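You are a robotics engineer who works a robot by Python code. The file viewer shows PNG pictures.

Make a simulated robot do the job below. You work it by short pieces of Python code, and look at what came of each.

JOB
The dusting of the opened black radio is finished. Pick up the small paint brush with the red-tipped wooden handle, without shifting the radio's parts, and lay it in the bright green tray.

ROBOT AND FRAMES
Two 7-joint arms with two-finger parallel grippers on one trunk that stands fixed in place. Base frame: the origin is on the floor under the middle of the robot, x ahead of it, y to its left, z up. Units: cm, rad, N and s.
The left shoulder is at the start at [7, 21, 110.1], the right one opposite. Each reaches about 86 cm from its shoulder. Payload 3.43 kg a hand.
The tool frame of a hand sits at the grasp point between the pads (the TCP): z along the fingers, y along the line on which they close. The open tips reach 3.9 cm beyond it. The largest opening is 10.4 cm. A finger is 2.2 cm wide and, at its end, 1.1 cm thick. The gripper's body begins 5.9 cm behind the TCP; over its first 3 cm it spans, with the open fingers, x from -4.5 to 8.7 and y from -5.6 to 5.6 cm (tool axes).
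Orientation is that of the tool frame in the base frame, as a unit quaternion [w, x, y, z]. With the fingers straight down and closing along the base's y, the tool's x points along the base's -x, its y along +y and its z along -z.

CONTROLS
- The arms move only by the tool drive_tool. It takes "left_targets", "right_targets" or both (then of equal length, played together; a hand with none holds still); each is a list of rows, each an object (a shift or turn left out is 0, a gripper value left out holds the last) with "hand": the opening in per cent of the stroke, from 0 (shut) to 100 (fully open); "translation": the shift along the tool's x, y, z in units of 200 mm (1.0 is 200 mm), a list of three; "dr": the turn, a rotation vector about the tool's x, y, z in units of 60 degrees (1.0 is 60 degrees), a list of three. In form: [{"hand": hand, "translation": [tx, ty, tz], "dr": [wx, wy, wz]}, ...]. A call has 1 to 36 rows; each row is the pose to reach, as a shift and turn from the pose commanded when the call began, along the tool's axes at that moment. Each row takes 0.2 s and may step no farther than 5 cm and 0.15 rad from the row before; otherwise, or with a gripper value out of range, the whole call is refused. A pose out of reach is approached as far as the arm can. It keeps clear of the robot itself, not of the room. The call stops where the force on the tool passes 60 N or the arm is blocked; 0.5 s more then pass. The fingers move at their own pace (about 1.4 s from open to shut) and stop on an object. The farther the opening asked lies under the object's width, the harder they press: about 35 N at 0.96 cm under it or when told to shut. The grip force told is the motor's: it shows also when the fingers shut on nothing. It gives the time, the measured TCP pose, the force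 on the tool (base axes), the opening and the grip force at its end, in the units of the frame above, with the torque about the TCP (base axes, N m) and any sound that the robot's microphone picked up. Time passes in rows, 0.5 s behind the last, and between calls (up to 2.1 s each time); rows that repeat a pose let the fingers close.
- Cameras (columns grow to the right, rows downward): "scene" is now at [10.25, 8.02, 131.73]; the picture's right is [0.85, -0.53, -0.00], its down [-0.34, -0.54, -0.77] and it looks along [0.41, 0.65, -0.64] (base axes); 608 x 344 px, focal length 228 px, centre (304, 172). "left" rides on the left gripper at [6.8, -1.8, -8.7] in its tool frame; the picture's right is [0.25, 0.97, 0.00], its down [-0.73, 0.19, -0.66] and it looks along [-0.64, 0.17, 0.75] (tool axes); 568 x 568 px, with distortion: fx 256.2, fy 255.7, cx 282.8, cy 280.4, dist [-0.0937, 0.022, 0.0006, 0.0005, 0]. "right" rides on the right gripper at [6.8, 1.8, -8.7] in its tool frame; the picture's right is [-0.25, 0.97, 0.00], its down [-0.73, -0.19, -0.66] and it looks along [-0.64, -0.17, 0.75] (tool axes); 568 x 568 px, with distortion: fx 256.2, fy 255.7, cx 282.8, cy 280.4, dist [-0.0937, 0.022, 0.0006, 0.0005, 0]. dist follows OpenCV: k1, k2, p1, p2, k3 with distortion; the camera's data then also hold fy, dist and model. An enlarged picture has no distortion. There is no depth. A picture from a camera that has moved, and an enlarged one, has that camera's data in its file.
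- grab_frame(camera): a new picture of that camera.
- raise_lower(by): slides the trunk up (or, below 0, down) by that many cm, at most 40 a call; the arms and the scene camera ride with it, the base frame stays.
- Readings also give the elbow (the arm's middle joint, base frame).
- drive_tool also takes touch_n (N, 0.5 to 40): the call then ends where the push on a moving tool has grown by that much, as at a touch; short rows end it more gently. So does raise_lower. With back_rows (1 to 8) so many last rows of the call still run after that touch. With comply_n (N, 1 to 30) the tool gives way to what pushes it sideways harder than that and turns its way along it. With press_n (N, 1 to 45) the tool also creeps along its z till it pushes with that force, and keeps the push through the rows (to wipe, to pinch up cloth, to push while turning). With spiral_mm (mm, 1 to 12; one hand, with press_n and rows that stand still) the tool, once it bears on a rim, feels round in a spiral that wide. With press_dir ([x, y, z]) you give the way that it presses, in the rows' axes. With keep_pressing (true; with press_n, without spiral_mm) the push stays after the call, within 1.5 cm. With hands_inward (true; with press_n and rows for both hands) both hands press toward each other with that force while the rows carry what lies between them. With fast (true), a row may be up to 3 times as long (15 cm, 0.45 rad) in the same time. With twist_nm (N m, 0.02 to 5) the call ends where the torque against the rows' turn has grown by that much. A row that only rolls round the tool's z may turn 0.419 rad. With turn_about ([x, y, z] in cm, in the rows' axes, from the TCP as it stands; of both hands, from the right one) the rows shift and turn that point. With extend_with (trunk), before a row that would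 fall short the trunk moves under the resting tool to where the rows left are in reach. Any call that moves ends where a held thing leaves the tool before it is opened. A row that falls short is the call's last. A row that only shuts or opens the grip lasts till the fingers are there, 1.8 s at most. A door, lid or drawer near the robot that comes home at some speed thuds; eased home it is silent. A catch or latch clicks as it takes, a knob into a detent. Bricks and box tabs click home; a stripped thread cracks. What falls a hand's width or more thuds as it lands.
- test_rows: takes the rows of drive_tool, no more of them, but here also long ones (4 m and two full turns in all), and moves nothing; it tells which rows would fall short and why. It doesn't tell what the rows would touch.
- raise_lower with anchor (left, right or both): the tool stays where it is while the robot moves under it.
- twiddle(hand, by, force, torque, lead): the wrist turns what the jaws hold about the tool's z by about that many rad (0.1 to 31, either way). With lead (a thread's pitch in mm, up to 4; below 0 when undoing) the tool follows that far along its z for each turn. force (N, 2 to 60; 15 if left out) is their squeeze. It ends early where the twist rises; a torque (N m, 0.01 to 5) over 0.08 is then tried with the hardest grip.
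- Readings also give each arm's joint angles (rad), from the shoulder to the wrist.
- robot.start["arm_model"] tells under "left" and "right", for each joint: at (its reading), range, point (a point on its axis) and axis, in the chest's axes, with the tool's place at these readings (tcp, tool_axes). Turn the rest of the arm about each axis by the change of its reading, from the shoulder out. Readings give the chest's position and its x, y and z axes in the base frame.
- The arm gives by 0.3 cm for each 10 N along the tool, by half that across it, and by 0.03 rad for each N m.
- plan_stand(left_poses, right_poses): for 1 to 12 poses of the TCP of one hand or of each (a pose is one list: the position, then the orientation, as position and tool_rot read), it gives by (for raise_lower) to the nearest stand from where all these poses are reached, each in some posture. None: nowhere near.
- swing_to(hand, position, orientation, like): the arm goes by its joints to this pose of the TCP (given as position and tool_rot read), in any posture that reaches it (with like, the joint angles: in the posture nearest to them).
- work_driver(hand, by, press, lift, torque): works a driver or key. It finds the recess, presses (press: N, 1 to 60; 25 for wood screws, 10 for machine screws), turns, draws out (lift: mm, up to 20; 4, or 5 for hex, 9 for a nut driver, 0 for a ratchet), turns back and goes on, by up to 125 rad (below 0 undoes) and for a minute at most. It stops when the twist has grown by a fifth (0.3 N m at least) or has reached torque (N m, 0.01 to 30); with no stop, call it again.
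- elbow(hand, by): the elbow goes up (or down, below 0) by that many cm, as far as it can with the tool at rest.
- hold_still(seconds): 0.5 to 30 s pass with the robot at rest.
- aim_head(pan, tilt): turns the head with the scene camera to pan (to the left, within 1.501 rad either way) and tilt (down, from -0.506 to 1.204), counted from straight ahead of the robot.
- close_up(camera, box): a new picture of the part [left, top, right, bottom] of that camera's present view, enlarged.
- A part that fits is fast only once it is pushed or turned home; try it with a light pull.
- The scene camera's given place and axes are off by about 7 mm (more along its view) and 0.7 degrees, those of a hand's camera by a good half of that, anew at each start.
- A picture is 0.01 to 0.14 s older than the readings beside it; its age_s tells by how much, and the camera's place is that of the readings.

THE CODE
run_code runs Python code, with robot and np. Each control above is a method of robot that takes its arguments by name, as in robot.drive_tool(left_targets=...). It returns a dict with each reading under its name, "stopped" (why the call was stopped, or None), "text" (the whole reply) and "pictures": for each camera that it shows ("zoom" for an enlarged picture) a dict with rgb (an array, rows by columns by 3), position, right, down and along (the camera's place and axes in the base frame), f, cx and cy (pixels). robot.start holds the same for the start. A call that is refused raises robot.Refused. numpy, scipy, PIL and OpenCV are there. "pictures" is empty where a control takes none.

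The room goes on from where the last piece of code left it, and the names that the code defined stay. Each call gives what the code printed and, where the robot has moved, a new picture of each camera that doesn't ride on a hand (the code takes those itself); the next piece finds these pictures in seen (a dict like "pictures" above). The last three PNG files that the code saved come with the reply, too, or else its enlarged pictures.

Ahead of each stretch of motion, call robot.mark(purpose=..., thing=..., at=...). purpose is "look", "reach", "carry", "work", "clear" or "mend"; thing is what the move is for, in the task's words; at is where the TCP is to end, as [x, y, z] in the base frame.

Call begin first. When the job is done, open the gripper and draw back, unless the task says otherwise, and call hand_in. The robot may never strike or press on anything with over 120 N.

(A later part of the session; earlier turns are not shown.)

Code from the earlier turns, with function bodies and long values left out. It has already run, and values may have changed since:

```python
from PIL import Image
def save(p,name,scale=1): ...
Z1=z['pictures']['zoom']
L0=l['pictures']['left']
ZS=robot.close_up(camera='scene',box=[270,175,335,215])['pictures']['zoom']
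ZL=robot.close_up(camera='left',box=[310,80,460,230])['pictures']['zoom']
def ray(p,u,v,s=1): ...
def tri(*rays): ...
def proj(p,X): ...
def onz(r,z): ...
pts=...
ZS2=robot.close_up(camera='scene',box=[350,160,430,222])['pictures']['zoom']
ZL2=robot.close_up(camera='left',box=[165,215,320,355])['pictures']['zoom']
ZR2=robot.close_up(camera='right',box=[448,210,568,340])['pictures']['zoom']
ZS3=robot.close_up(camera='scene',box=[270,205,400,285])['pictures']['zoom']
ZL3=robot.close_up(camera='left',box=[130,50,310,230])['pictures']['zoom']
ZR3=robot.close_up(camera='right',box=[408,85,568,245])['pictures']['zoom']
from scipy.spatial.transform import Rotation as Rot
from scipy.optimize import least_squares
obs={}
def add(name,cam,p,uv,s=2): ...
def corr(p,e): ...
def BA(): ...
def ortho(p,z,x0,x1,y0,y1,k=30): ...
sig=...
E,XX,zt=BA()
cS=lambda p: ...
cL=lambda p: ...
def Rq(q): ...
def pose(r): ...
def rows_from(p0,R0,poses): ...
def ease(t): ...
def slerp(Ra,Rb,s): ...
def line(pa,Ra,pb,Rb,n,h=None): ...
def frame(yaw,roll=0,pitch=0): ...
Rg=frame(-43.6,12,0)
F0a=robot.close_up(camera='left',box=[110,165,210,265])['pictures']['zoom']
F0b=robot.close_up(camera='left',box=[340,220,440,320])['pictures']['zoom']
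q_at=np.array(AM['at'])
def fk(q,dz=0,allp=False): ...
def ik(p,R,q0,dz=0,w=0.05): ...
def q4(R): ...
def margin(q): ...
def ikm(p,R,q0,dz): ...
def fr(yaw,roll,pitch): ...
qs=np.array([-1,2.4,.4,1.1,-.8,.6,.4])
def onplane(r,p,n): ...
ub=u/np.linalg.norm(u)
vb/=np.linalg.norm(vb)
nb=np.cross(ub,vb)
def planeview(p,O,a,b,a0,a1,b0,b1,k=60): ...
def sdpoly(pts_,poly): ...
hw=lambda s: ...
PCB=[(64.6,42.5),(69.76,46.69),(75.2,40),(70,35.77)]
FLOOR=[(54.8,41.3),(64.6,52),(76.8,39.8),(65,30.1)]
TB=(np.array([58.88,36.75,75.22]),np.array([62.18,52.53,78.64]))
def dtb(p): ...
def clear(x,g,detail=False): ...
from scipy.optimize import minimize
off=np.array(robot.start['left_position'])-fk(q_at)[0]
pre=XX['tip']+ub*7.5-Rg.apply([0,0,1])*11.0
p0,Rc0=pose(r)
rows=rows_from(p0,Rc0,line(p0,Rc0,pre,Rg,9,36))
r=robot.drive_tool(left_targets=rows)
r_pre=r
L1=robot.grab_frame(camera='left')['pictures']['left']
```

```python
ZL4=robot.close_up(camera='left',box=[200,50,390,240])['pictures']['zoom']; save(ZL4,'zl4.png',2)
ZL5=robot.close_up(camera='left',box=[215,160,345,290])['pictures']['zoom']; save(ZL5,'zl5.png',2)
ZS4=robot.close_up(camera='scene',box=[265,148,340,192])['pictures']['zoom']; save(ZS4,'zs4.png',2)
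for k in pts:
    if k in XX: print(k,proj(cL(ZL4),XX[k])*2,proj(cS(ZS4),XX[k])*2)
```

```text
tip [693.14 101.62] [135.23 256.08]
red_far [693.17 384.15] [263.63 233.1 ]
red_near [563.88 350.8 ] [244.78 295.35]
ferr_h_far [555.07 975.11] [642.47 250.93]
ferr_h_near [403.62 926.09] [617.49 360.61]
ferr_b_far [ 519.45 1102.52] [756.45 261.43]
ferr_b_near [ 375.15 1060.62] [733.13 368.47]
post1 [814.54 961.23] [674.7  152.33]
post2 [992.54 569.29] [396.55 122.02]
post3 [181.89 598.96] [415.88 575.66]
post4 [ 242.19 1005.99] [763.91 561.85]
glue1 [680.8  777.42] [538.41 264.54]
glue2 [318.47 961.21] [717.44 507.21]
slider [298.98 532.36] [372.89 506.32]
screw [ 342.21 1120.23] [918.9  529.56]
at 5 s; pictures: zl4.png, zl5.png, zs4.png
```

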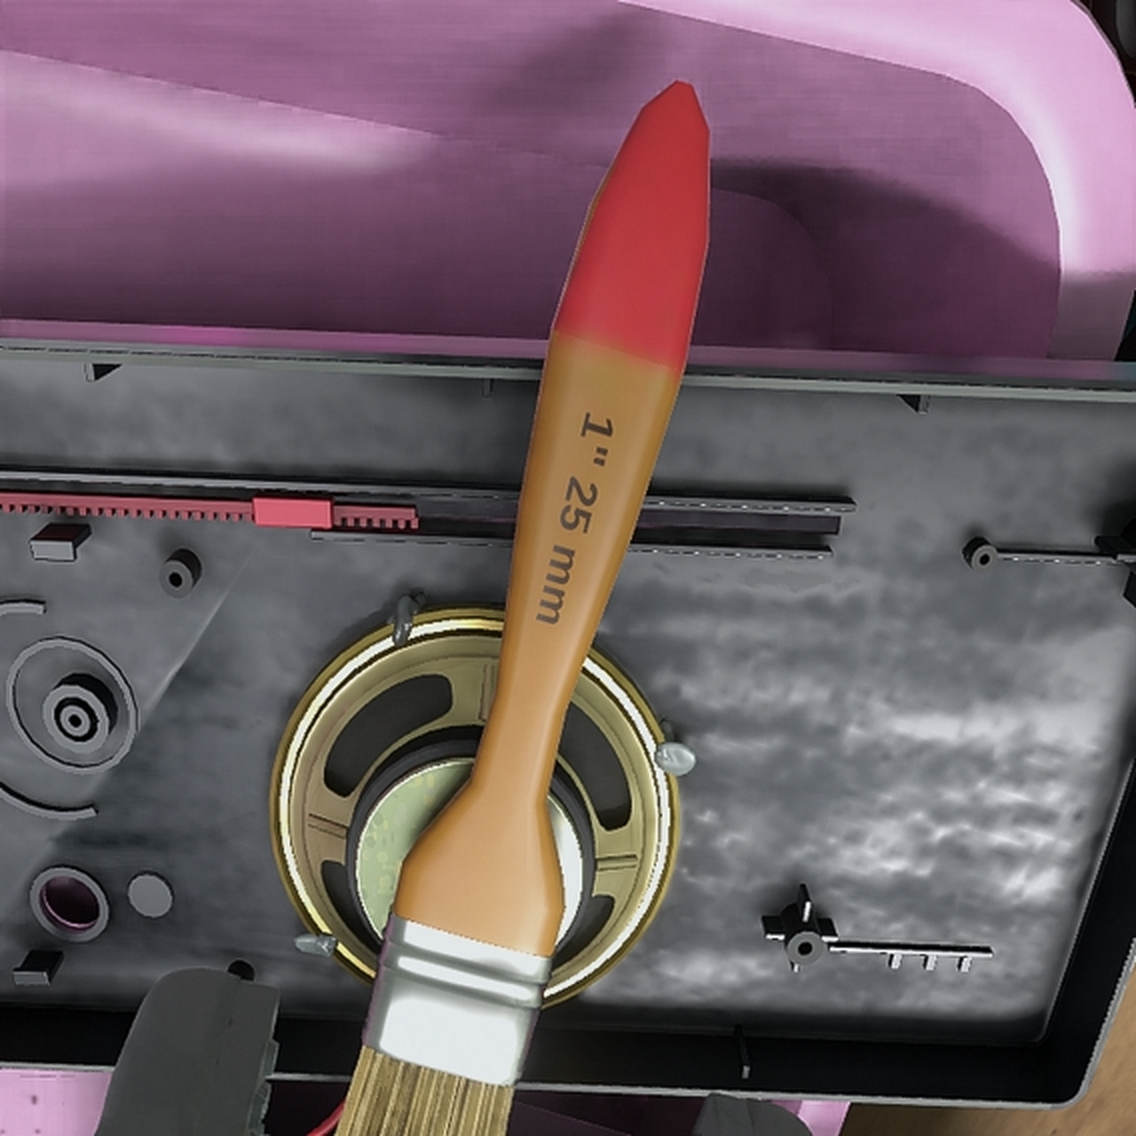

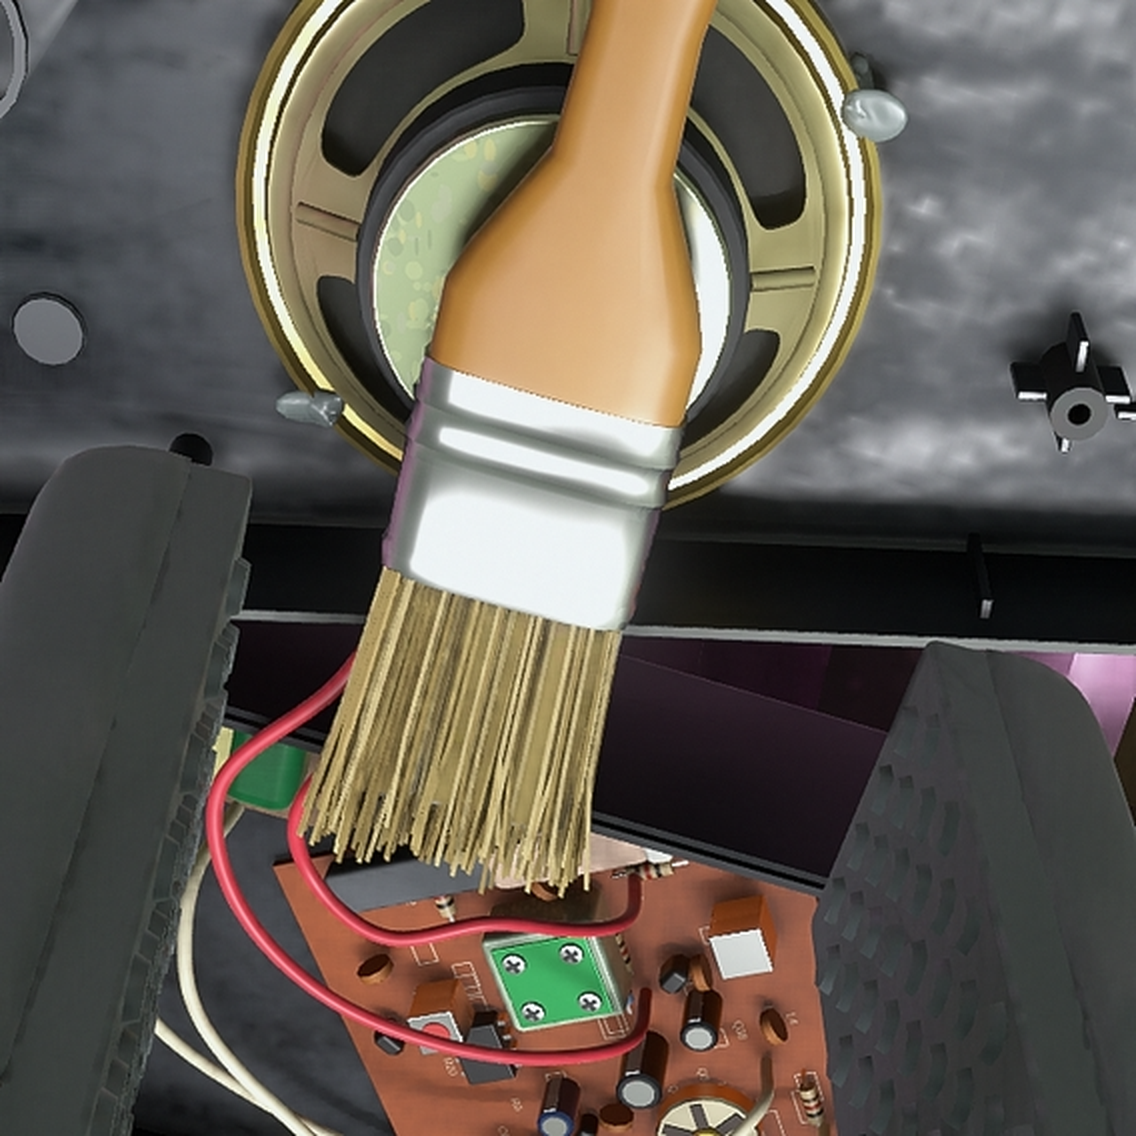

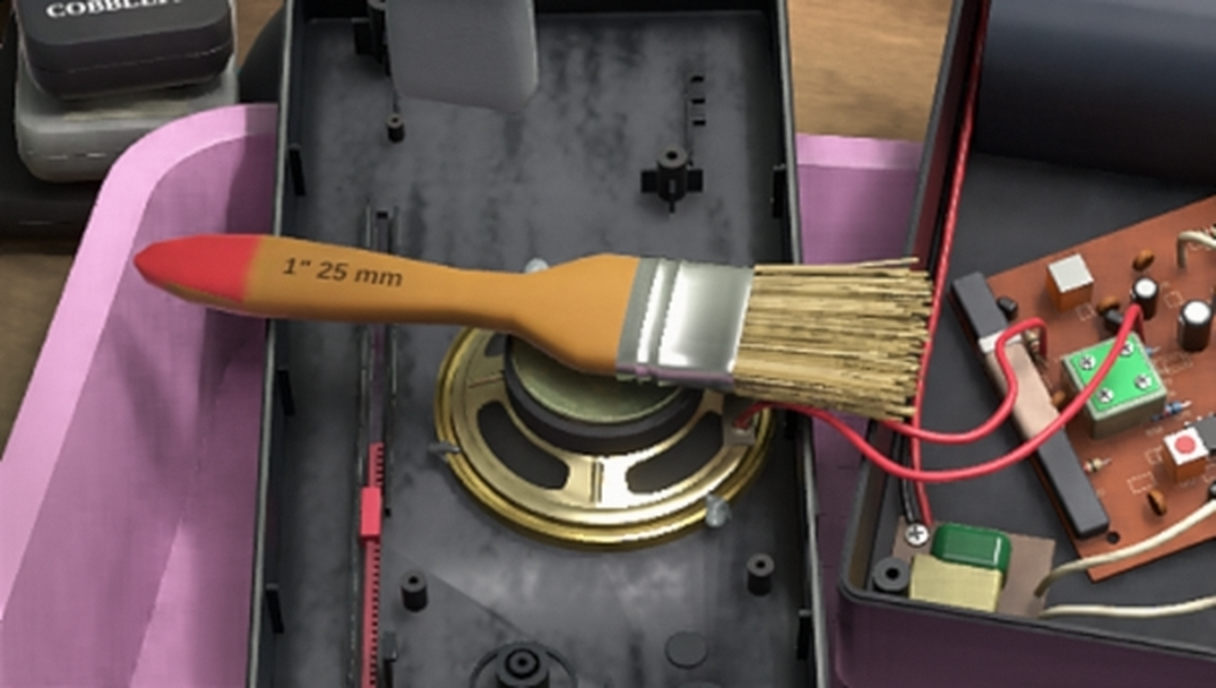

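```python
new={'tip':((682,82),(136,260)),'post1':((805,948),(672,157)),'post2':((983,556),(395,121)),'post3':((176,579),(414,582)),'glue1':((675,758),None),'slider':((292,513),(370,511)),'post4':(None,(761,566)),'screw':(None,(916,534)),'postB':(None,(891,574))}
for k,(a,b) in new.items():
    if a: add(k,'L',ZL4,a)
    if b: add(k,'S',ZS4,b)
for k in ('red_far','red_near','ferr_h_far','ferr_h_near','ferr_b_far','ferr_b_near'): obs.pop(k,None)
def add4(k,s0,l0,l4,s4):
    add(k,'S',ZS,s0);add(k,'L',ZL,l0);add(k,'L',ZL4,l4);add(k,'S',ZS4,s4)
add4('txt1',(286,288),(791,418),(597,426),(290,266))
add4('txt5',(336,295),(727,456),(576,519),(341,272))
add4('txtm',(386,302),(666,491),(551,611),(390,278))
add('speck1','L',L1,(228,465)); add('speck2','L',L1,(258,502))
add('wheel','L',L1,(591,579)); add('pcb_nr','L',L1,(570,724)); add('tester_tip','L',L1,(481,679))
view={id(p):0 for p in (ZS,ZS2,ZS3,ZL,ZL2,ZL3,ZR2,ZR3,L0,Z1,F0a,F0b)}; view.update({id(p):1 for p in (ZL4,ZL5,ZS4,L1)})
sv=np.array([.1,.1,.1,.002,.002,.002])
# hand camera in tool frame
ca=np.array([[0.25,0.97,0],[-0.73,0.19,-0.66],[-0.64,0.17,0.75]])
def toolcam(p,e):
    q=dict(p); Rt=pose(robot.start)[1]
    q['position']=np.array([6.8,-1.8,-8.7])
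    for k in('right','down','along'): q[k]=Rt.inv().apply(L0[k])
    return corr(q,e)
def BA2(show=None):
    names=list(obs); vs=sorted({(c,view[id(p)]) for n in names for c,p,_,_ in obs[n]}); nv=18+6*len(vs)
    X0=np.array([tri(*[ray(p,*uv,s) for c,p,uv,s in obs[n]])[0] for n in names])
    def errs(x):
        E={c:x[6*i:6*i+6]*sig[c] for i,c in enumerate('SLR')}
        for j,v in enumerate(vs): E[v]=E[v[0]]+x[18+6*j:24+6*j]*sv
        return E
    def res(x):
        E=errs(x); X=x[nv+1:].reshape(-1,3); r=list(x[:nv]); cache={}
        for n,Xi in zip(names,X):
            for c,p,uv,s in obs[n]:
                if id(p) not in cache: cache[id(p)]=corr(p,E[(c,view[id(p)])])
                r+=list((proj(cache[id(p)],Xi)-((np.array(uv)+.5)/s-.5))/0.8)
            if n.startswith('speck'): r.append((Xi[2]-x[nv])/0.02)
        return np.array(r)
    sol=least_squares(res,np.r_[np.zeros(nv),75,X0.ravel()],loss='soft_l1',f_scale=2)
    x=sol.x; sd=np.sqrt(np.diag(np.linalg.inv(sol.jac.T@sol.jac)))
    print('sig',x[:nv],'table',x[nv],sd[nv],'rms',np.sqrt(np.mean(sol.fun**2)))
    XX=dict(zip(names,x[nv+1:].reshape(-1,3)))
    for n,s_ in zip(names,sd[nv+1:].reshape(-1,3)):
        if show is None or n in show: print(n,XX[n],s_)
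    return errs(x),XX,x[nv]
E,XX,zt=BA2()
cL=lambda p:corr(p,E[('L',view[id(p)])]); cS=lambda p:corr(p,E[('S',view[id(p)])])
for e in (np.zeros(6),E['L']):
  print(e)
  for p,uv,s,y in ((F0a,(603,218),1.5,-5.2),(F0a,(604,527),1.5,-5.2),(F0b,(291,140),1.5,5.2),(F0b,(152,381),1.5,5.2),(ZL5,(253,475),2,-1.88),(ZL5,(928,640),2,1.88),(ZL5,(814,912),2,1.88)):
    print(onplane(ray(toolcam(p,e),*uv,s),np.array([0,y,0]),np.array([0,1,0])), onplane(ray(toolcam(p,e),*uv,s),np.array([0,0,3.9 if abs(y)>3 else 4.9]),np.array([0,0,1])))
```

```text
sig [-0.06 -0.39 -0.74  0.25 -0.48 -1.67  0.2   0.26  0.46  0.29  0.86 -0.46
 -0.2  -0.74 -0.19  1.23 -1.1  -0.   -0.21 -0.17  0.43  0.4  -0.38  0.06
  0.29  0.27 -0.31 -0.3   0.67 -0.21 -0.08 -0.28 -0.05  0.35 -0.32 -0.
 -0.03  0.16 -0.07  0.1  -0.04  0.04  0.02 -0.24 -0.02 -0.06 -0.03 -0.25] table 74.1847423570492 0.30849699344524195 rms 0.44552176691755047
tip [29.92 58.46 79.58] [0.2  0.19 0.31]
post1 [40.62 56.3  79.46] [0.2  0.18 0.31]
post2 [36.63 60.56 79.06] [0.2  0.2  0.32]
post3 [31.65 50.65 76.69] [0.19 0.17 0.3 ]
post4 [37.27 47.62 76.86] [0.19 0.17 0.31]
glue1 [37.16 55.74 78.33] [0.2  0.18 0.31]
glue2 [37.24 49.19 77.  ] [0.19 0.17 0.31]
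slider [31.76 52.52 76.93] [0.19 0.17 0.31]
screw [40.73 47.56 76.12] [0.19 0.17 0.31]
pcb_nl [64.81 42.69 74.63] [0.29 0.2  0.34]
pcb_fl [70.02 46.93 74.74] [0.32 0.23 0.35]
tester_tip [57.4  34.72 74.94] [0.24 0.18 0.32]
tester_red [55.69 33.71 74.99] [0.23 0.18 0.32]
phil_tip [57.58 32.96 75.37] [0.24 0.18 0.32]
speck [51.12 39.09 74.19] [0.22 0.18 0.31]
pcb_nr [70.27 35.93 74.61] [0.32 0.21 0.35]
heat [71.5  36.91 76.22] [0.33 0.21 0.35]
wheel [48.88 48.09 78.54] [0.22 0.18 0.32]
speck1 [32.98 35.63 74.18] [0.19 0.16 0.31]
speck2 [35.47 34.88 74.19] [0.19 0.16 0.31]
speck3 [36.23 30.78 74.18] [0.19 0.16 0.31]
speck4 [45.79 25.32 74.18] [0.21 0.18 0.31]
speck5 [41.91 25.1  74.19] [0.2  0.18 0.31]
postA [43.85 40.37 78.12] [0.2  0.16 0.32]
postB [38.41 45.18 78.08] [0.19 0.16 0.3 ]
postC [34.74 43.11 76.59] [0.19 0.16 0.32]
postD [52.32 47.75 80.24] [0.24 0.18 0.33]
tb_head [62.39 52.81 78.27] [0.33 0.24 0.39]
txt1 [32.14 56.26 80.04] [0.19 0.18 0.3 ]
txt5 [32.87 55.61 80.04] [0.19 0.18 0.3 ]
txtm [33.57 54.86 80.16] [0.19 0.17 0.3 ]
[0. 0. 0. 0. 0. 0.]
[ 1.55 -5.2   2.59] [ 0.94 -5.59  3.9 ]
[-0.45 -5.2   2.55] [-1.32 -5.61  3.9 ]
[0.91 5.2  3.82] [0.87 5.24 3.9 ]
[-1.28  5.2   3.83] [-1.32  5.24  3.9 ]
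[ 5.65 -1.88 -6.47] [-0.23 -2.29  4.9 ]
[0.81 1.88 2.8 ] [-0.28  2.55  4.9 ]
[-1.34  1.88  2.84] [-2.79  2.54  4.9 ]
[ 0.05  0.07  0.19  0.    0.01 -0.  ]
[ 1.19 -5.2   3.17] [ 0.85 -5.42  3.9 ]
[-0.92 -5.2   3.17] [-1.39 -5.42  3.9 ]
[0.94 5.2  3.66] [0.83 5.33 3.9 ]
[-1.19  5.2   3.66] [-1.34  5.34  3.9 ]
[ 3.83 -1.88 -3.13] [-0.3  -2.13  4.9 ]
[0.93 1.88 2.46] [-0.33  2.67  4.9 ]
[-1.11  1.88  2.47] [-2.82  2.67  4.9 ]
at 5 s; pictures: none, as the robot has not moved
```

```python
ZG=robot.close_up(camera='scene',box=[240,85,340,165])['pictures']['zoom']; save(ZG,'zg.png',2)
ZG2=robot.close_up(camera='scene',box=[405,255,525,344])['pictures']['zoom']; save(ZG2,'zg2.png',2)
ZG3=robot.close_up(camera='left',box=[140,180,420,420])['pictures']['zoom']
Image.fromarray((255*(np.asarray(ZG3['rgb'])/255.)**.6).astype(np.uint8)).resize((1136,1136),Image.LANCZOS).save('zg3.png')
```

```text
at 5 s; pictures: zg.png, zg2.png, zg3.png
```

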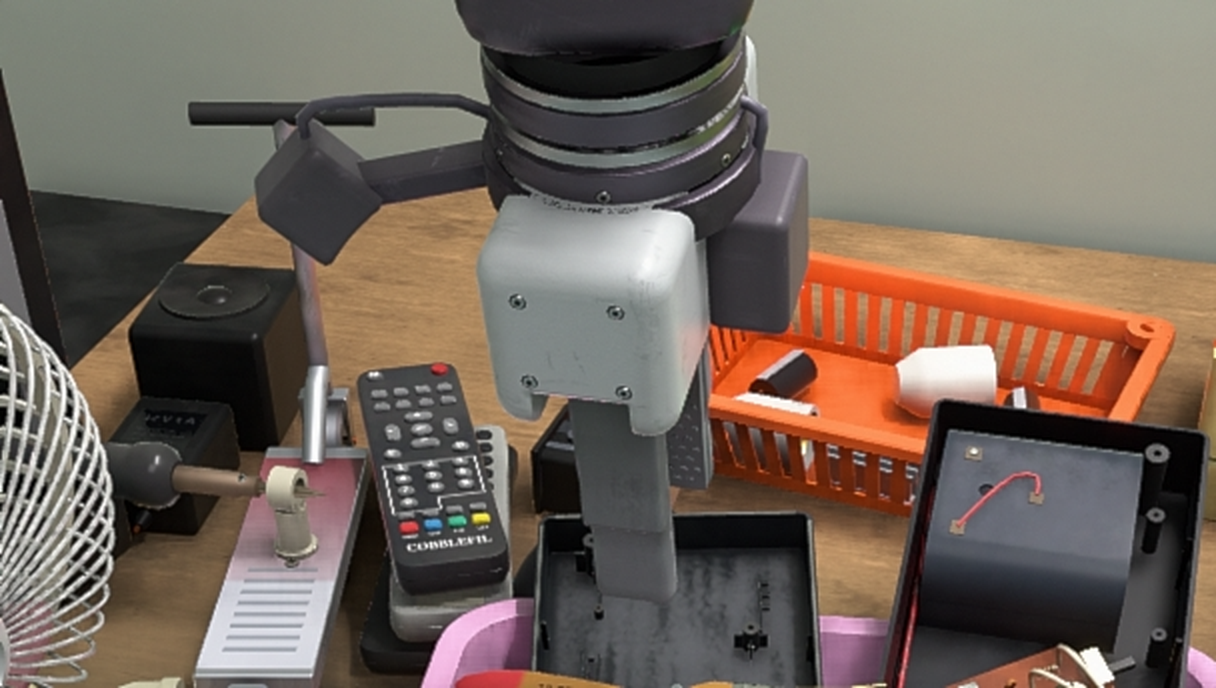

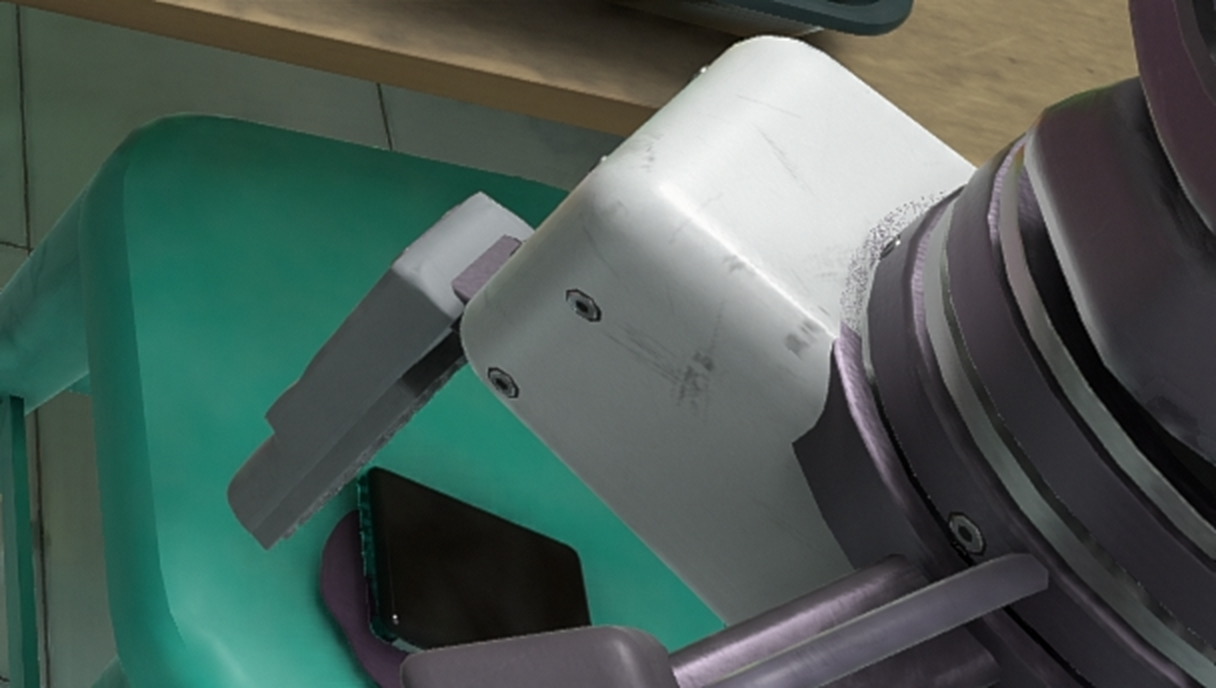

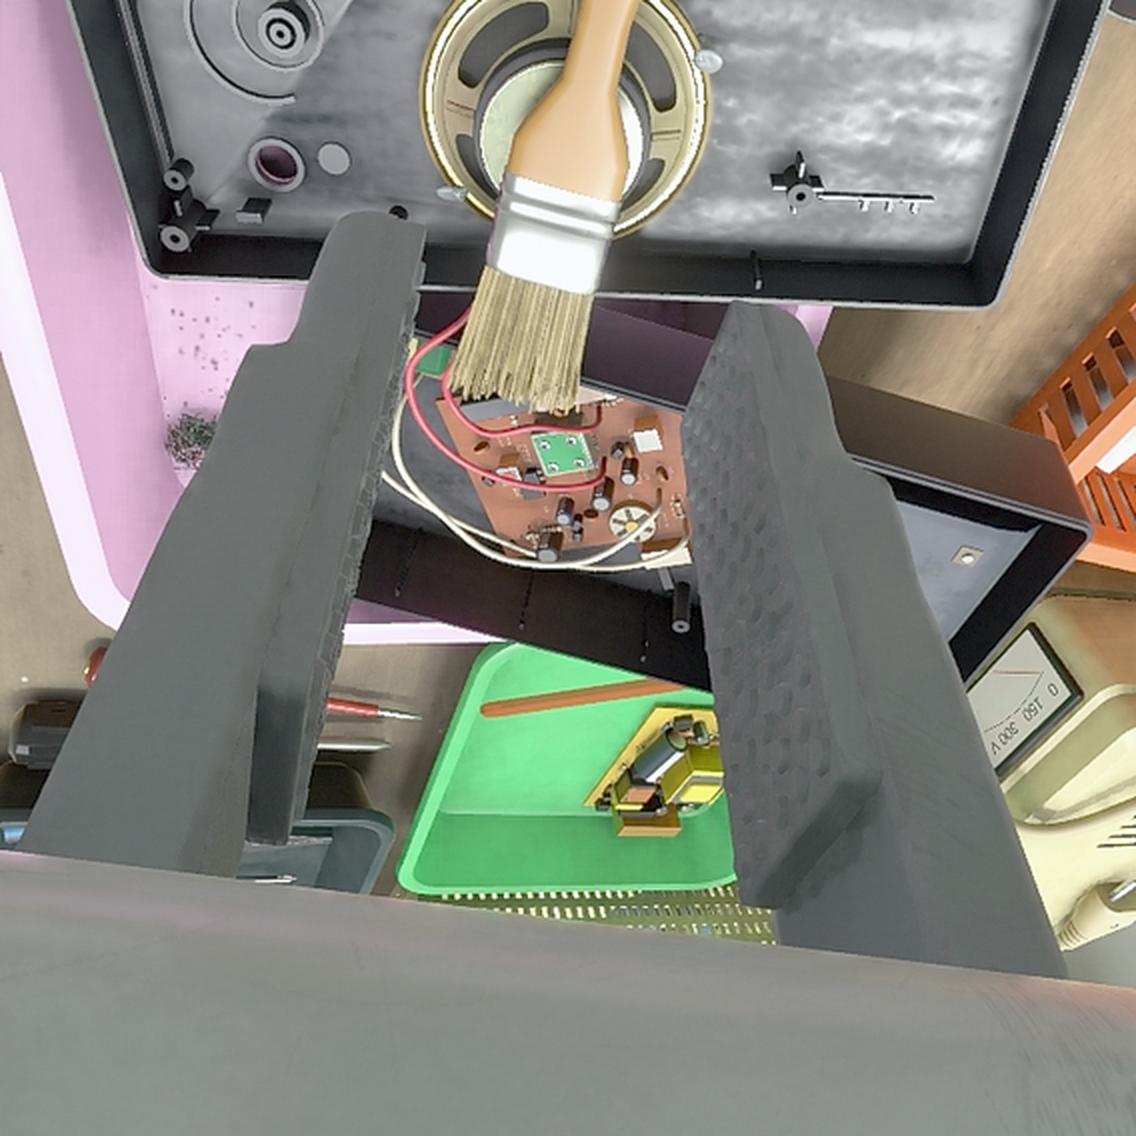

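```python
fobs=[(F0a,(603,218),1.5,1,-1,0),(F0a,(604,527),1.5,-1,-1,0),(F0b,(291,140),1.5,1,1,0),(F0b,(152,381),1.5,-1,1,0),(ZL5,(253,475),2,1,-1,1),(ZL5,(928,640),2,1,1,1),(ZL5,(814,912),2,-1,1,1)]
def fres(e,g):
    r=[(g[0]-1.08)/.03,(g[1]-.05)/.08,(g[2]-3.87)/.06]
    for p,uv,s,sx,sy,st in fobs:
        X=np.array([sx*g[0],sy*([5.195,1.875][st]+g[1]),g[2+st]])
        r+=list((proj(toolcam(p,e),X)-((np.array(uv)+.5)/s-.5))/2.)
    return r
s=least_squares(lambda x:np.r_[x[:6],fres(x[:6]*sig['L'],x[6:])],np.r_[np.zeros(6),1.1,.1,3.9,2.9]); print(s.x,s.fun)
def BA3(show=None):
    names=list(obs); vs=sorted({(c,view[id(p)]) for n in names for c,p,_,_ in obs[n]}); nv=18+6*len(vs)
    X0=np.array([tri(*[ray(p,*uv,s) for c,p,uv,s in obs[n]])[0] for n in names])
    def errs(x):
        E={c:x[6*i:6*i+6]*sig[c] for i,c in enumerate('SLR')}
        for j,v in enumerate(vs): E[v]=E[v[0]]+x[18+6*j:24+6*j]*sv
        return E
    def res(x):
        E=errs(x); X=x[nv+5:].reshape(-1,3); r=list(x[:nv])+fres(E['L'],x[nv+1:nv+5]); cache={}
        for n,Xi in zip(names,X):
            for c,p,uv,s in obs[n]:
                if id(p) not in cache: cache[id(p)]=corr(p,E[(c,view[id(p)])])
                r+=list((proj(cache[id(p)],Xi)-((np.array(uv)+.5)/s-.5))/0.8)
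            if n.startswith('speck'): r.append((Xi[2]-x[nv])/0.02)
        return np.array(r)
    sol=least_squares(res,np.r_[np.zeros(nv),75,1.1,.1,3.9,2.9,X0.ravel()],loss='soft_l1',f_scale=2)
    x=sol.x; sd=np.sqrt(np.diag(np.linalg.inv(sol.jac.T@sol.jac)))
    print('sig',x[:18],'table',x[nv],sd[nv],'finger',x[nv+1:nv+5],'rms',np.sqrt(np.mean(sol.fun**2)))
    XX=dict(zip(names,x[nv+5:].reshape(-1,3)))
    for n,s_ in zip(names,sd[nv+5:].reshape(-1,3)):
        if show is None or n in show: print(n,XX[n],s_)
    return errs(x),XX,x[nv]
view[id(ZG3)]=1
add('tb_tail','L',ZL2,(456,358)); add('tb_tail','L',ZG3,(484,710))
E,XX,zt=BA3(['tip','txt1','txt5','txtm','pcb_nl','pcb_nr','pcb_fl','tb_head','tb_tail','slider'])
O=XX['tip']
Image.fromarray(np.vstack([planeview(c,O,ub,vb,-1,17,-3,3) for c in (cL(ZL4),cL(ZL),cS(ZS4))])).save('bv.png')
for k in ('txt1','txt5','txtm','slider','glue1','glue2'): d=XX[k]-O; print(k,d@ub,d@vb,d@nb)
```

```text
[ 0.75 -0.6   0.43  0.02  0.47 -0.36  1.08  0.11  3.86  2.71] [ 0.75 -0.6   0.43  0.02  0.47 -0.36 -0.11  0.78 -0.14 -0.2   1.48  0.05
 -1.28  0.06 -0.15 -0.12 -0.    0.26 -0.33  0.49 -1.33 -0.51  1.55]
sig [-0.38 -0.25 -0.74  0.25 -0.45 -1.6   0.59 -0.5   0.45  0.29  0.92 -0.3
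 -0.18 -1.39 -0.23  1.29 -1.16  0.11] table 74.0024910510177 0.20536225907821004 finger [1.07 0.11 3.85 2.7 ] rms 0.4987815502275243
tip [29.83 58.63 79.42] [0.1  0.12 0.19]
slider [31.67 52.67 76.76] [0.1  0.1  0.19]
pcb_nl [64.77 42.79 74.45] [0.26 0.14 0.23]
pcb_fl [70.   47.03 74.56] [0.3  0.15 0.24]
pcb_nr [70.24 36.   74.43] [0.29 0.14 0.25]
tb_head [62.36 52.93 78.11] [0.3  0.17 0.29]
txt1 [32.05 56.42 79.87] [0.1  0.11 0.18]
txt5 [32.79 55.77 79.87] [0.1  0.1  0.18]
txtm [33.48 55.02 79.99] [0.1  0.1  0.18]
tb_tail [58.96 37.1  74.87] [0.25 0.13 0.29]
txt1 3.1496676844369866 0.0013905654361707623 0.33394754424473455
txt5 4.135972342320037 0.027791912008501462 0.2875990021481929
txtm 5.1561467374861465 -0.016121395320738825 0.37972129068692156
slider 5.331489935184017 -3.5786475750327185 -2.1823988021703826
glue1 7.084898508482638 2.6398758770695903 -2.1447576873926035
glue2 11.613936245265526 -2.2774146955675407 -2.639911120844519
at 5 s; pictures: bv.png
```

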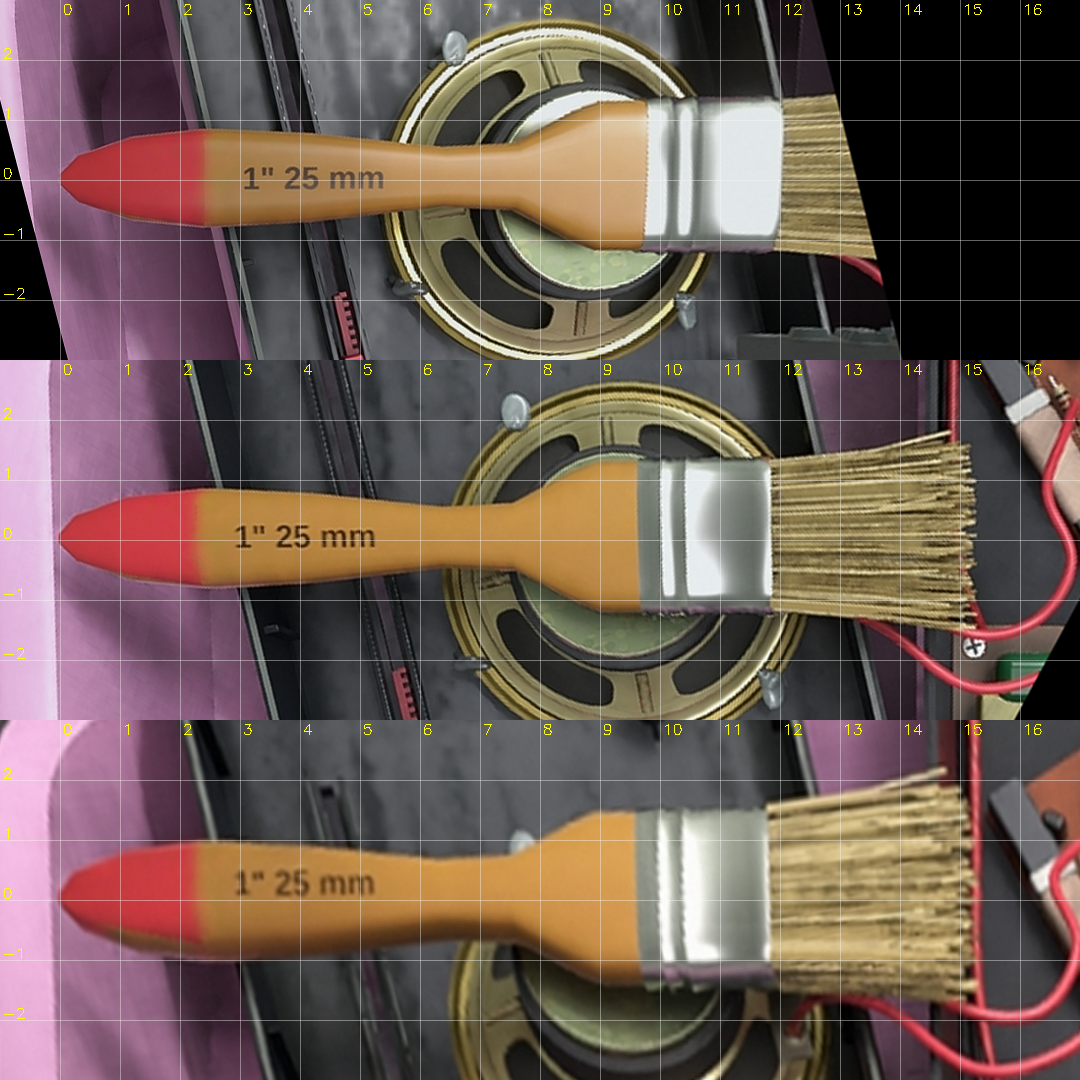

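```python
zf=zt+.2
Image.fromarray(ortho(cL(ZL2),zf,52,80,28,56,38)).save('o1.png')
ZS5=robot.close_up(camera='scene',box=[355,135,445,200])['pictures']['zoom']; view[id(ZS5)]=1; save(ZS5,'zs5.png',2)
for n,uv in {'near-right':(187,478),'right mid':(385,715),'far-left':(935,640),'far mid':(755,712),'far-right':(495,814)}.items(): print(n,onz(ray(cL(ZL2),*uv,2),zf))
for n,uv in {'left-near':(311,460),'left-far':(322,235)}.items(): print(n,onz(ray(cS(ZS2),*uv,2),zf))
for n,uv in {'rim near-left':(560,255),'rim near-right':(140,480)}.items(): print(n,onz(ray(cL(ZL2),*uv,2),78))
for n,uv in {'outer bottom near':(420,612),'b2':(860,325)}.items(): print(n,onz(ray(corr(ZR2,E[('R',0)]),*uv,2),zt))
```

```text
near-right [65.21 30.65 74.2 ]
right mid [73.03 36.54 74.2 ]
far-left [65.89 51.45 74.2 ]
far mid [70.1  47.12 74.2 ]
far-right [76.67 40.27 74.2 ]
left-near [55.97 43.49 74.2 ]
left-far [63.55 51.23 74.2 ]
rim near-left [53.33 39.21 78.  ]
rim near-right [62.11 30.51 78.  ]
outer bottom near [61.05 34.73 74.  ]
b2 [55.1 40.8 74. ]
at 5 s; pictures: o1.png, zs5.png
```

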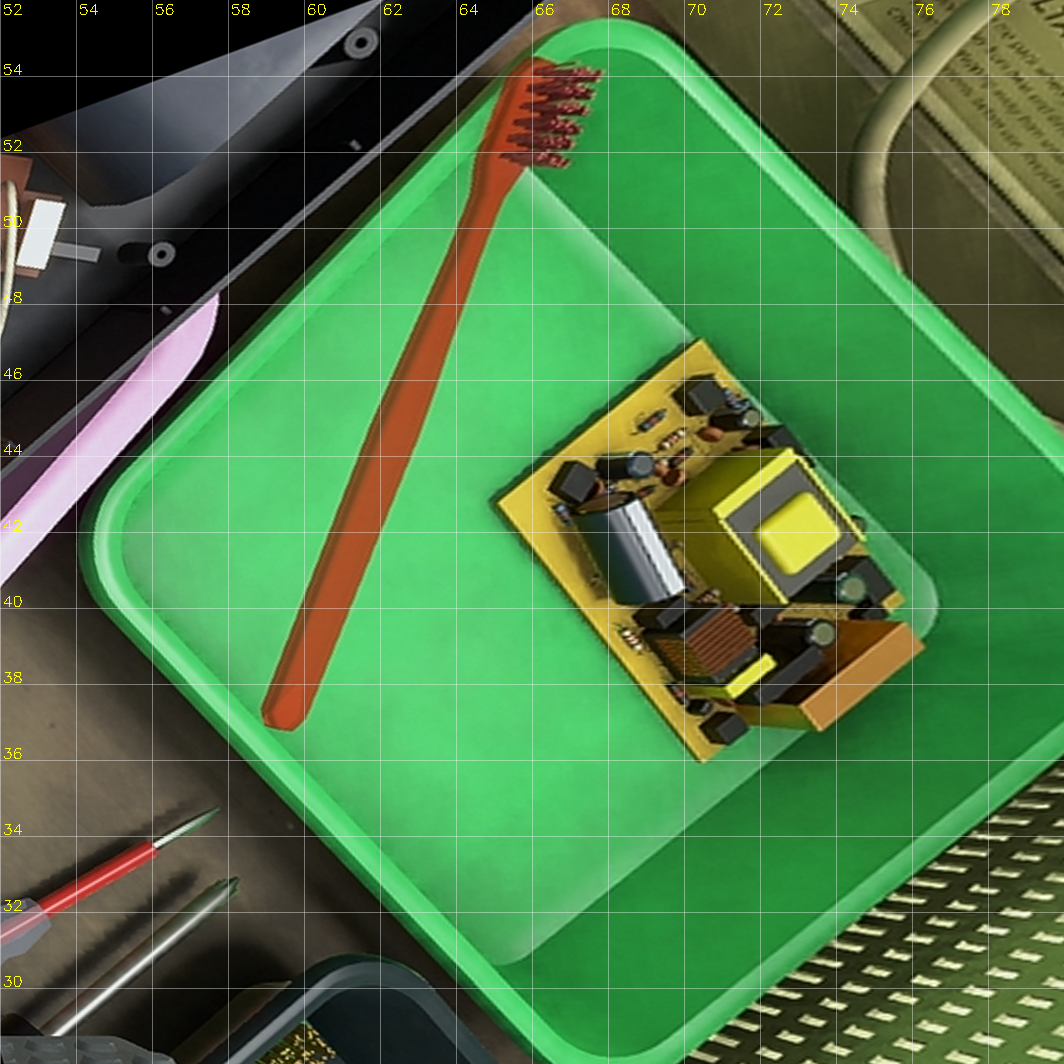

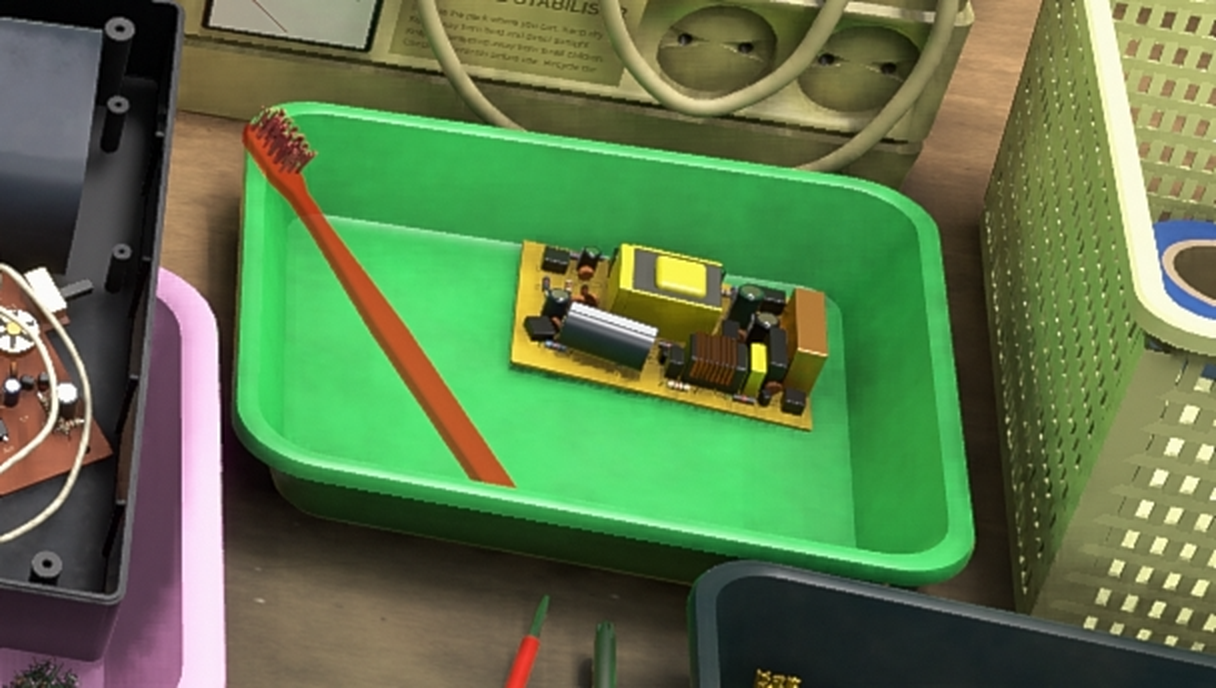

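```python
PCB=[(64.77,42.79),(70.0,47.03),(75.5,40.2),(70.24,36.0)]
FLOOR=[(54.3,41.8),(64.8,52.55),(77.2,39.7),(65.2,30.6)]
TB=(XX['tb_tail'],XX['tb_head'])
for g in (4.7,5.2,5.8,6.3,10.8):
    best=[]
    for x0 in ([64.8-.25*(g-4.5),45.6-(g-4.5),-105],[62.5+.2*(g-4.5),42.5-(g-4.5),-82]):
        s=minimize(lambda x:-clear(x,g),x0,method='Nelder-Mead',options={'initial_simplex':np.array(x0)+np.array([[0,0,0],[.5,0,0],[0,.5,0],[0,0,4]])})
        print(g,s.x,clear(s.x,g,True))
```

```text
4.7 [  64.96   45.96 -109.94] [0.22 0.22 0.52 0.22 0.22]
4.7 [ 63.39  41.92 -76.45] [ 0.84 -0.04  0.68 -0.04 -0.04]
5.2 [  64.76   45.65 -109.33] [0.16 0.15 0.55 0.15 0.15]
5.2 [ 63.38  41.71 -71.99] [1.   0.09 0.19 0.09 0.09]
5.8 [ 64.29  45.02 -99.62] [0.07 0.9  1.88 0.07 0.07]
5.8 [ 63.36  41.33 -75.25] [1.08 0.24 0.21 0.21 0.21]
6.3 [ 64.16  44.84 -99.62] [0.05 0.72 1.75 0.05 0.05]
6.3 [ 63.58  40.69 -74.61] [1.05 0.27 0.27 0.63 0.27]
10.8 [ 63.82  38.75 -85.89] [0.73 0.73 0.73 0.73 0.75]
10.8 [ 64.8   37.04 -77.44] [0.63 0.63 0.63 2.12 1.  ]
at 5 s; pictures: none, as the robot has not moved
```

```python
Rg2=Rot.from_matrix(np.array([-ub,vb,-nb]).T)
g=5.85
Pg=O+ub*g+vb*0.04+nb*1.8
robot.mark(purpose='reach',thing='small paint brush with the red-tipped wooden handle',at=[float(a) for a in Pg])
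p0,Rc0=pose(r_pre)
p0=p0+(cL(ZL4)['position']-corr(ZL4,E['L'])['position'])+(ZL4['position']-p0-Rc0.apply([6.8,-1.8,-8.7]))
print(p0,Pg)
r=robot.drive_tool(left_targets=rows_from(p0,Rc0,line(p0,Rc0,Pg,Rg2,8,26)),touch_n=6); print(r['text']); r_g=r
ZL6=robot.close_up(camera='left',box=[190,90,400,330])['pictures']['zoom']; save(ZL6,'zl6.png',2)
ZS6=robot.close_up(camera='scene',box=[265,148,340,192])['pictures']['zoom']; save(ZS6,'zs6.png',2)
ex,ey,ez=np.eye(3)
Image.fromarray(planeview(toolcam(ZL6,E['L']),np.array([0,0,1.8]),-ex,ey,-7,10,-4,4)).save('bv.png')
```

```text
[33.74 51.31 90.81] [33.78 54.41 81.42]
clock: 9.3
left_position: [33.95, 54.53, 81.51]
left_tool_rot: [0.051, 0.367, 0.924, 0.091]
left_ft_force: [-0.4, 1.3, 0.2]
left_ft_torque: [0.02, 0.01, -0.01]
left_opening: 2.7
left_grasp_force: 0.2
left_joint angles: [0.141, 2.07, -0.351, 2.044, -1.075, 0.162, 1.258]
left_elbow: [7.46, 52.29, 115.53]
right_position: [30.92, 3.33, 88.23]
right_tool_rot: [-0.001, 0.0, 1.0, 0.0]
right_ft_force: [-0.4, 0.3, -0.1]
right_ft_torque: [-0.03, 0.02, -0.02]
right_opening: 10.38
right_grasp_force: 0.1
right_joint angles: [2.037, 0.028, -1.358, 2.194, -1.457, 0.501, -2.468]
right_elbow: [38.38, -19.12, 115.71]
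left joints allow a turn about the tool's z of: [4.363, -1.745]
trunk travel left (down, up): [-48.6, 45.4]
chest position: [0.18, 0.31, 99.06]
chest axes: [[1.0, 0.0, -0.0027], [0.0, 1.0, -0.0025], [0.0027, 0.0025, 1.0]]
head pan, tilt: [1.012, 0.691]
at 9 s; pictures: scene, zl6.png, zs6.png, bv.png
```

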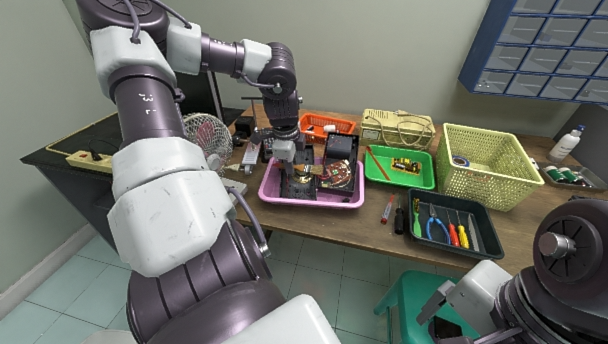

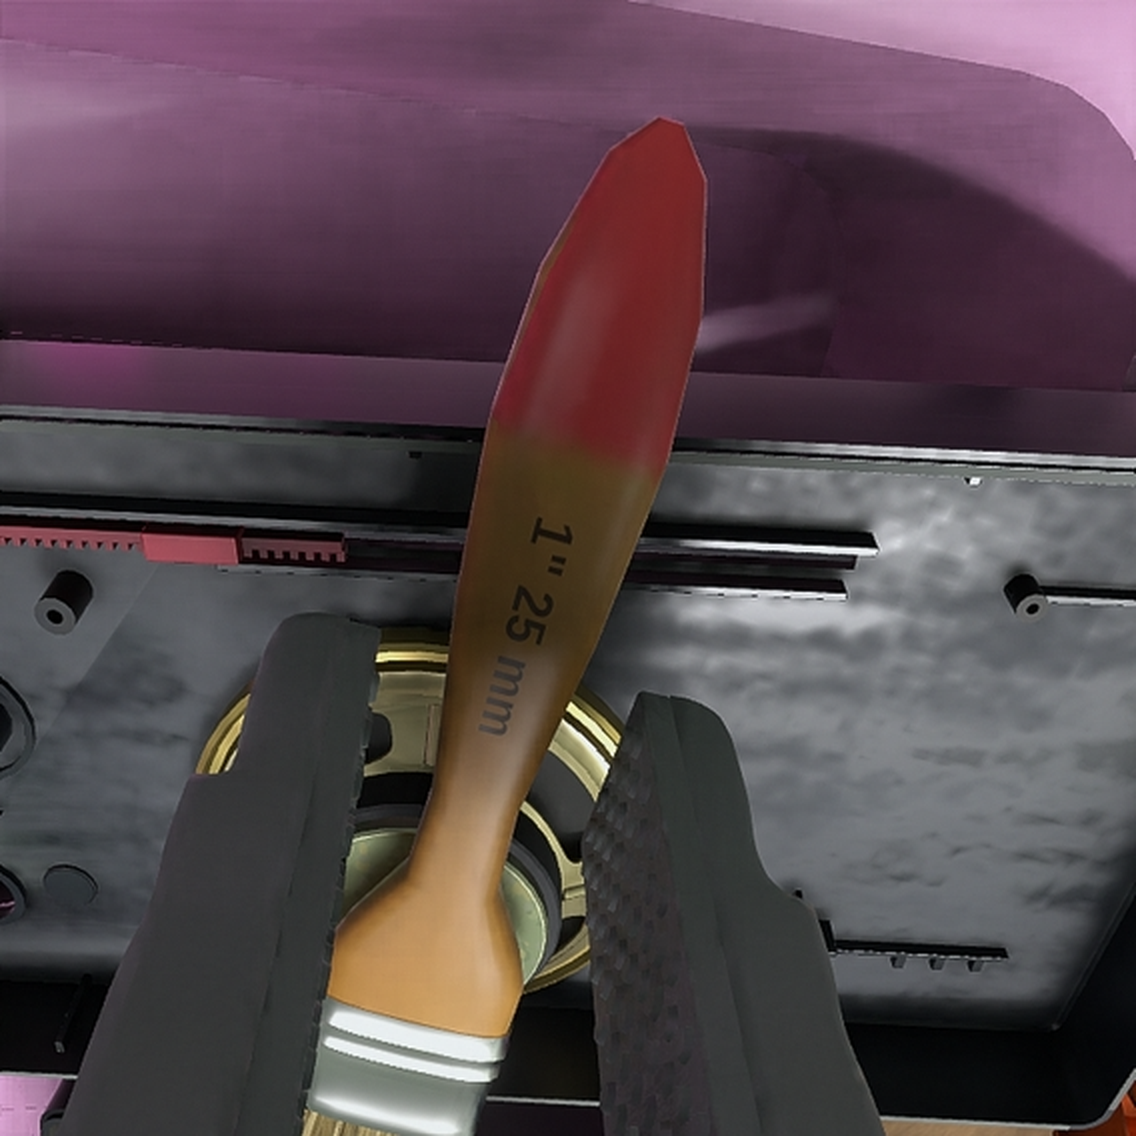

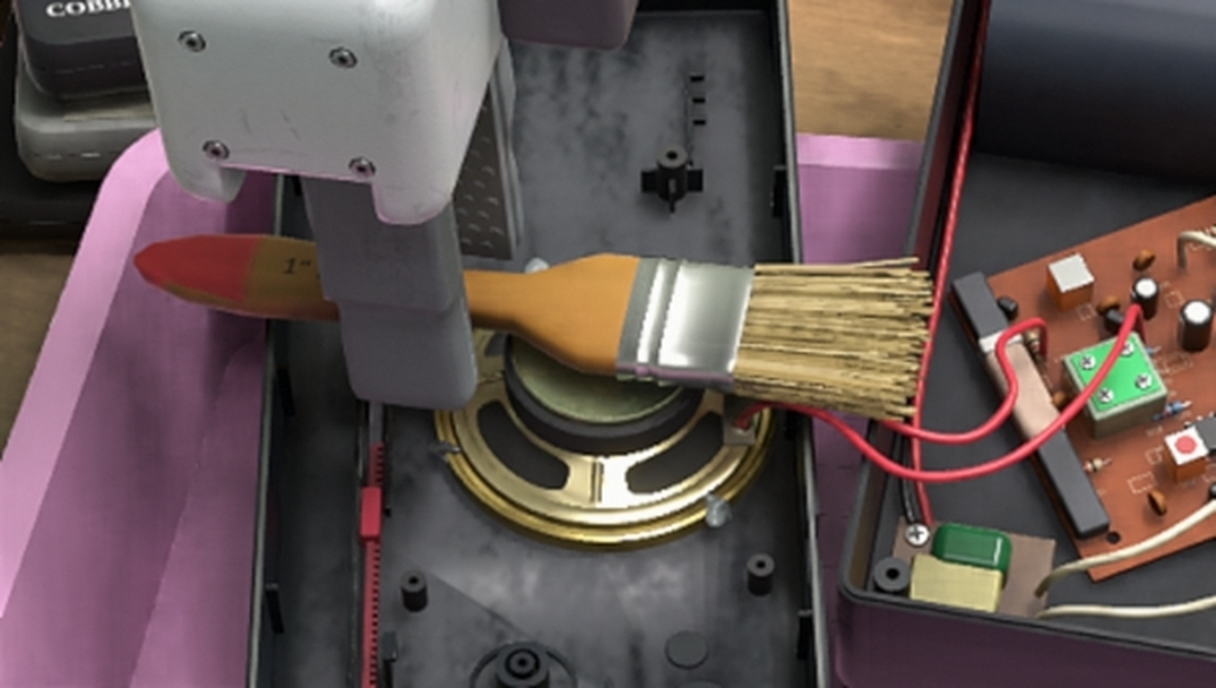

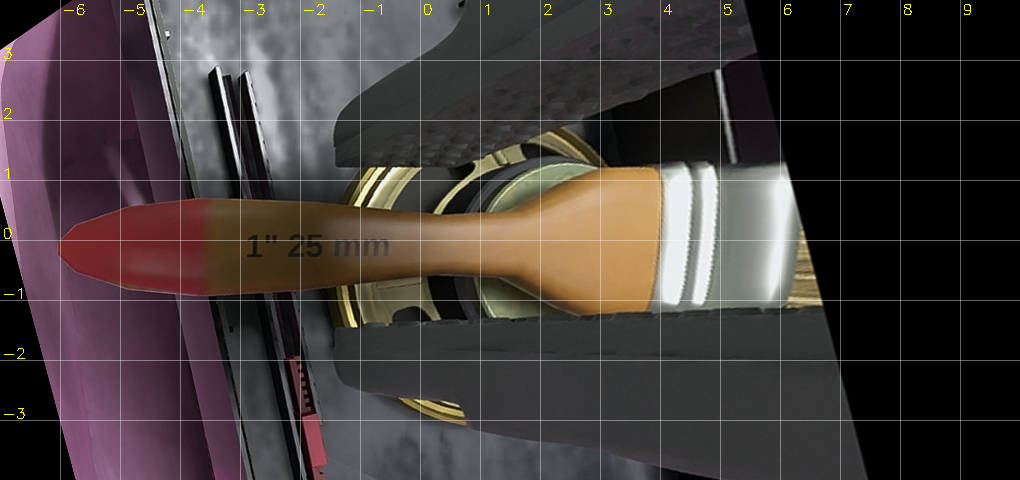

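```python
view[id(ZL6)]=2
for k,uv in {'tip':(672,120),'txt1':(553,532),'txt5':(526,632),'txtm':(495,721),'post2':(1030,607),'post3':(55,616),'slider':(191,548)}.items(): add(k,'L',ZL6,uv)
E,XX,zt=BA3(['tip','txt5','pcb_nl','pcb_nr','pcb_fl','tb_head','tb_tail'])
def intool(X,p):
    c=cL(p); t=toolcam(p,E['L']); d=X-c['position']
    return t['position']+sum((d@c[k])*t[k] for k in('right','down','along'))
for k in ('tip','txt1','txt5','txtm'): print(k,intool(XX[k],ZL6))
for uv,x in (((637,691),1.07),((581,848),-1.07),((381,627),1.07)): print(onplane(ray(toolcam(ZL6,E['L']),*uv,2),np.array([x,0,0]),ex))
```

```text
sig [-0.35 -0.07 -0.9   0.28 -0.54 -1.52  0.58 -0.43  0.47  0.51  0.94 -0.32
 -0.52 -1.6  -0.25  1.36 -1.18  0.05] table 73.8730918063413 0.16670992338698887 finger [1.07 0.11 3.86 2.7 ] rms 0.5131851185132188
tip [29.76 58.71 79.3 ] [0.08 0.08 0.15]
pcb_nl [64.77 42.8  74.31] [0.22 0.12 0.2 ]
pcb_fl [70.01 47.05 74.42] [0.25 0.14 0.21]
pcb_nr [70.26 36.   74.28] [0.25 0.13 0.22]
tb_head [62.36 52.95 78.  ] [0.27 0.16 0.27]
txt5 [32.73 55.81 79.79] [0.08 0.07 0.14]
tb_tail [58.97 37.09 74.71] [0.22 0.12 0.26]
tip [ 6.03 -0.12  1.94]
txt1 [ 2.87 -0.13  1.56]
txt5 [ 1.87 -0.11  1.56]
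txtm [ 0.86 -0.15  1.5 ]
[1.07 1.38 2.42]
[-1.07  1.4   2.32]
[ 1.07 -1.45  2.49]
at 9 s; pictures: none, as the robot has not moved
```

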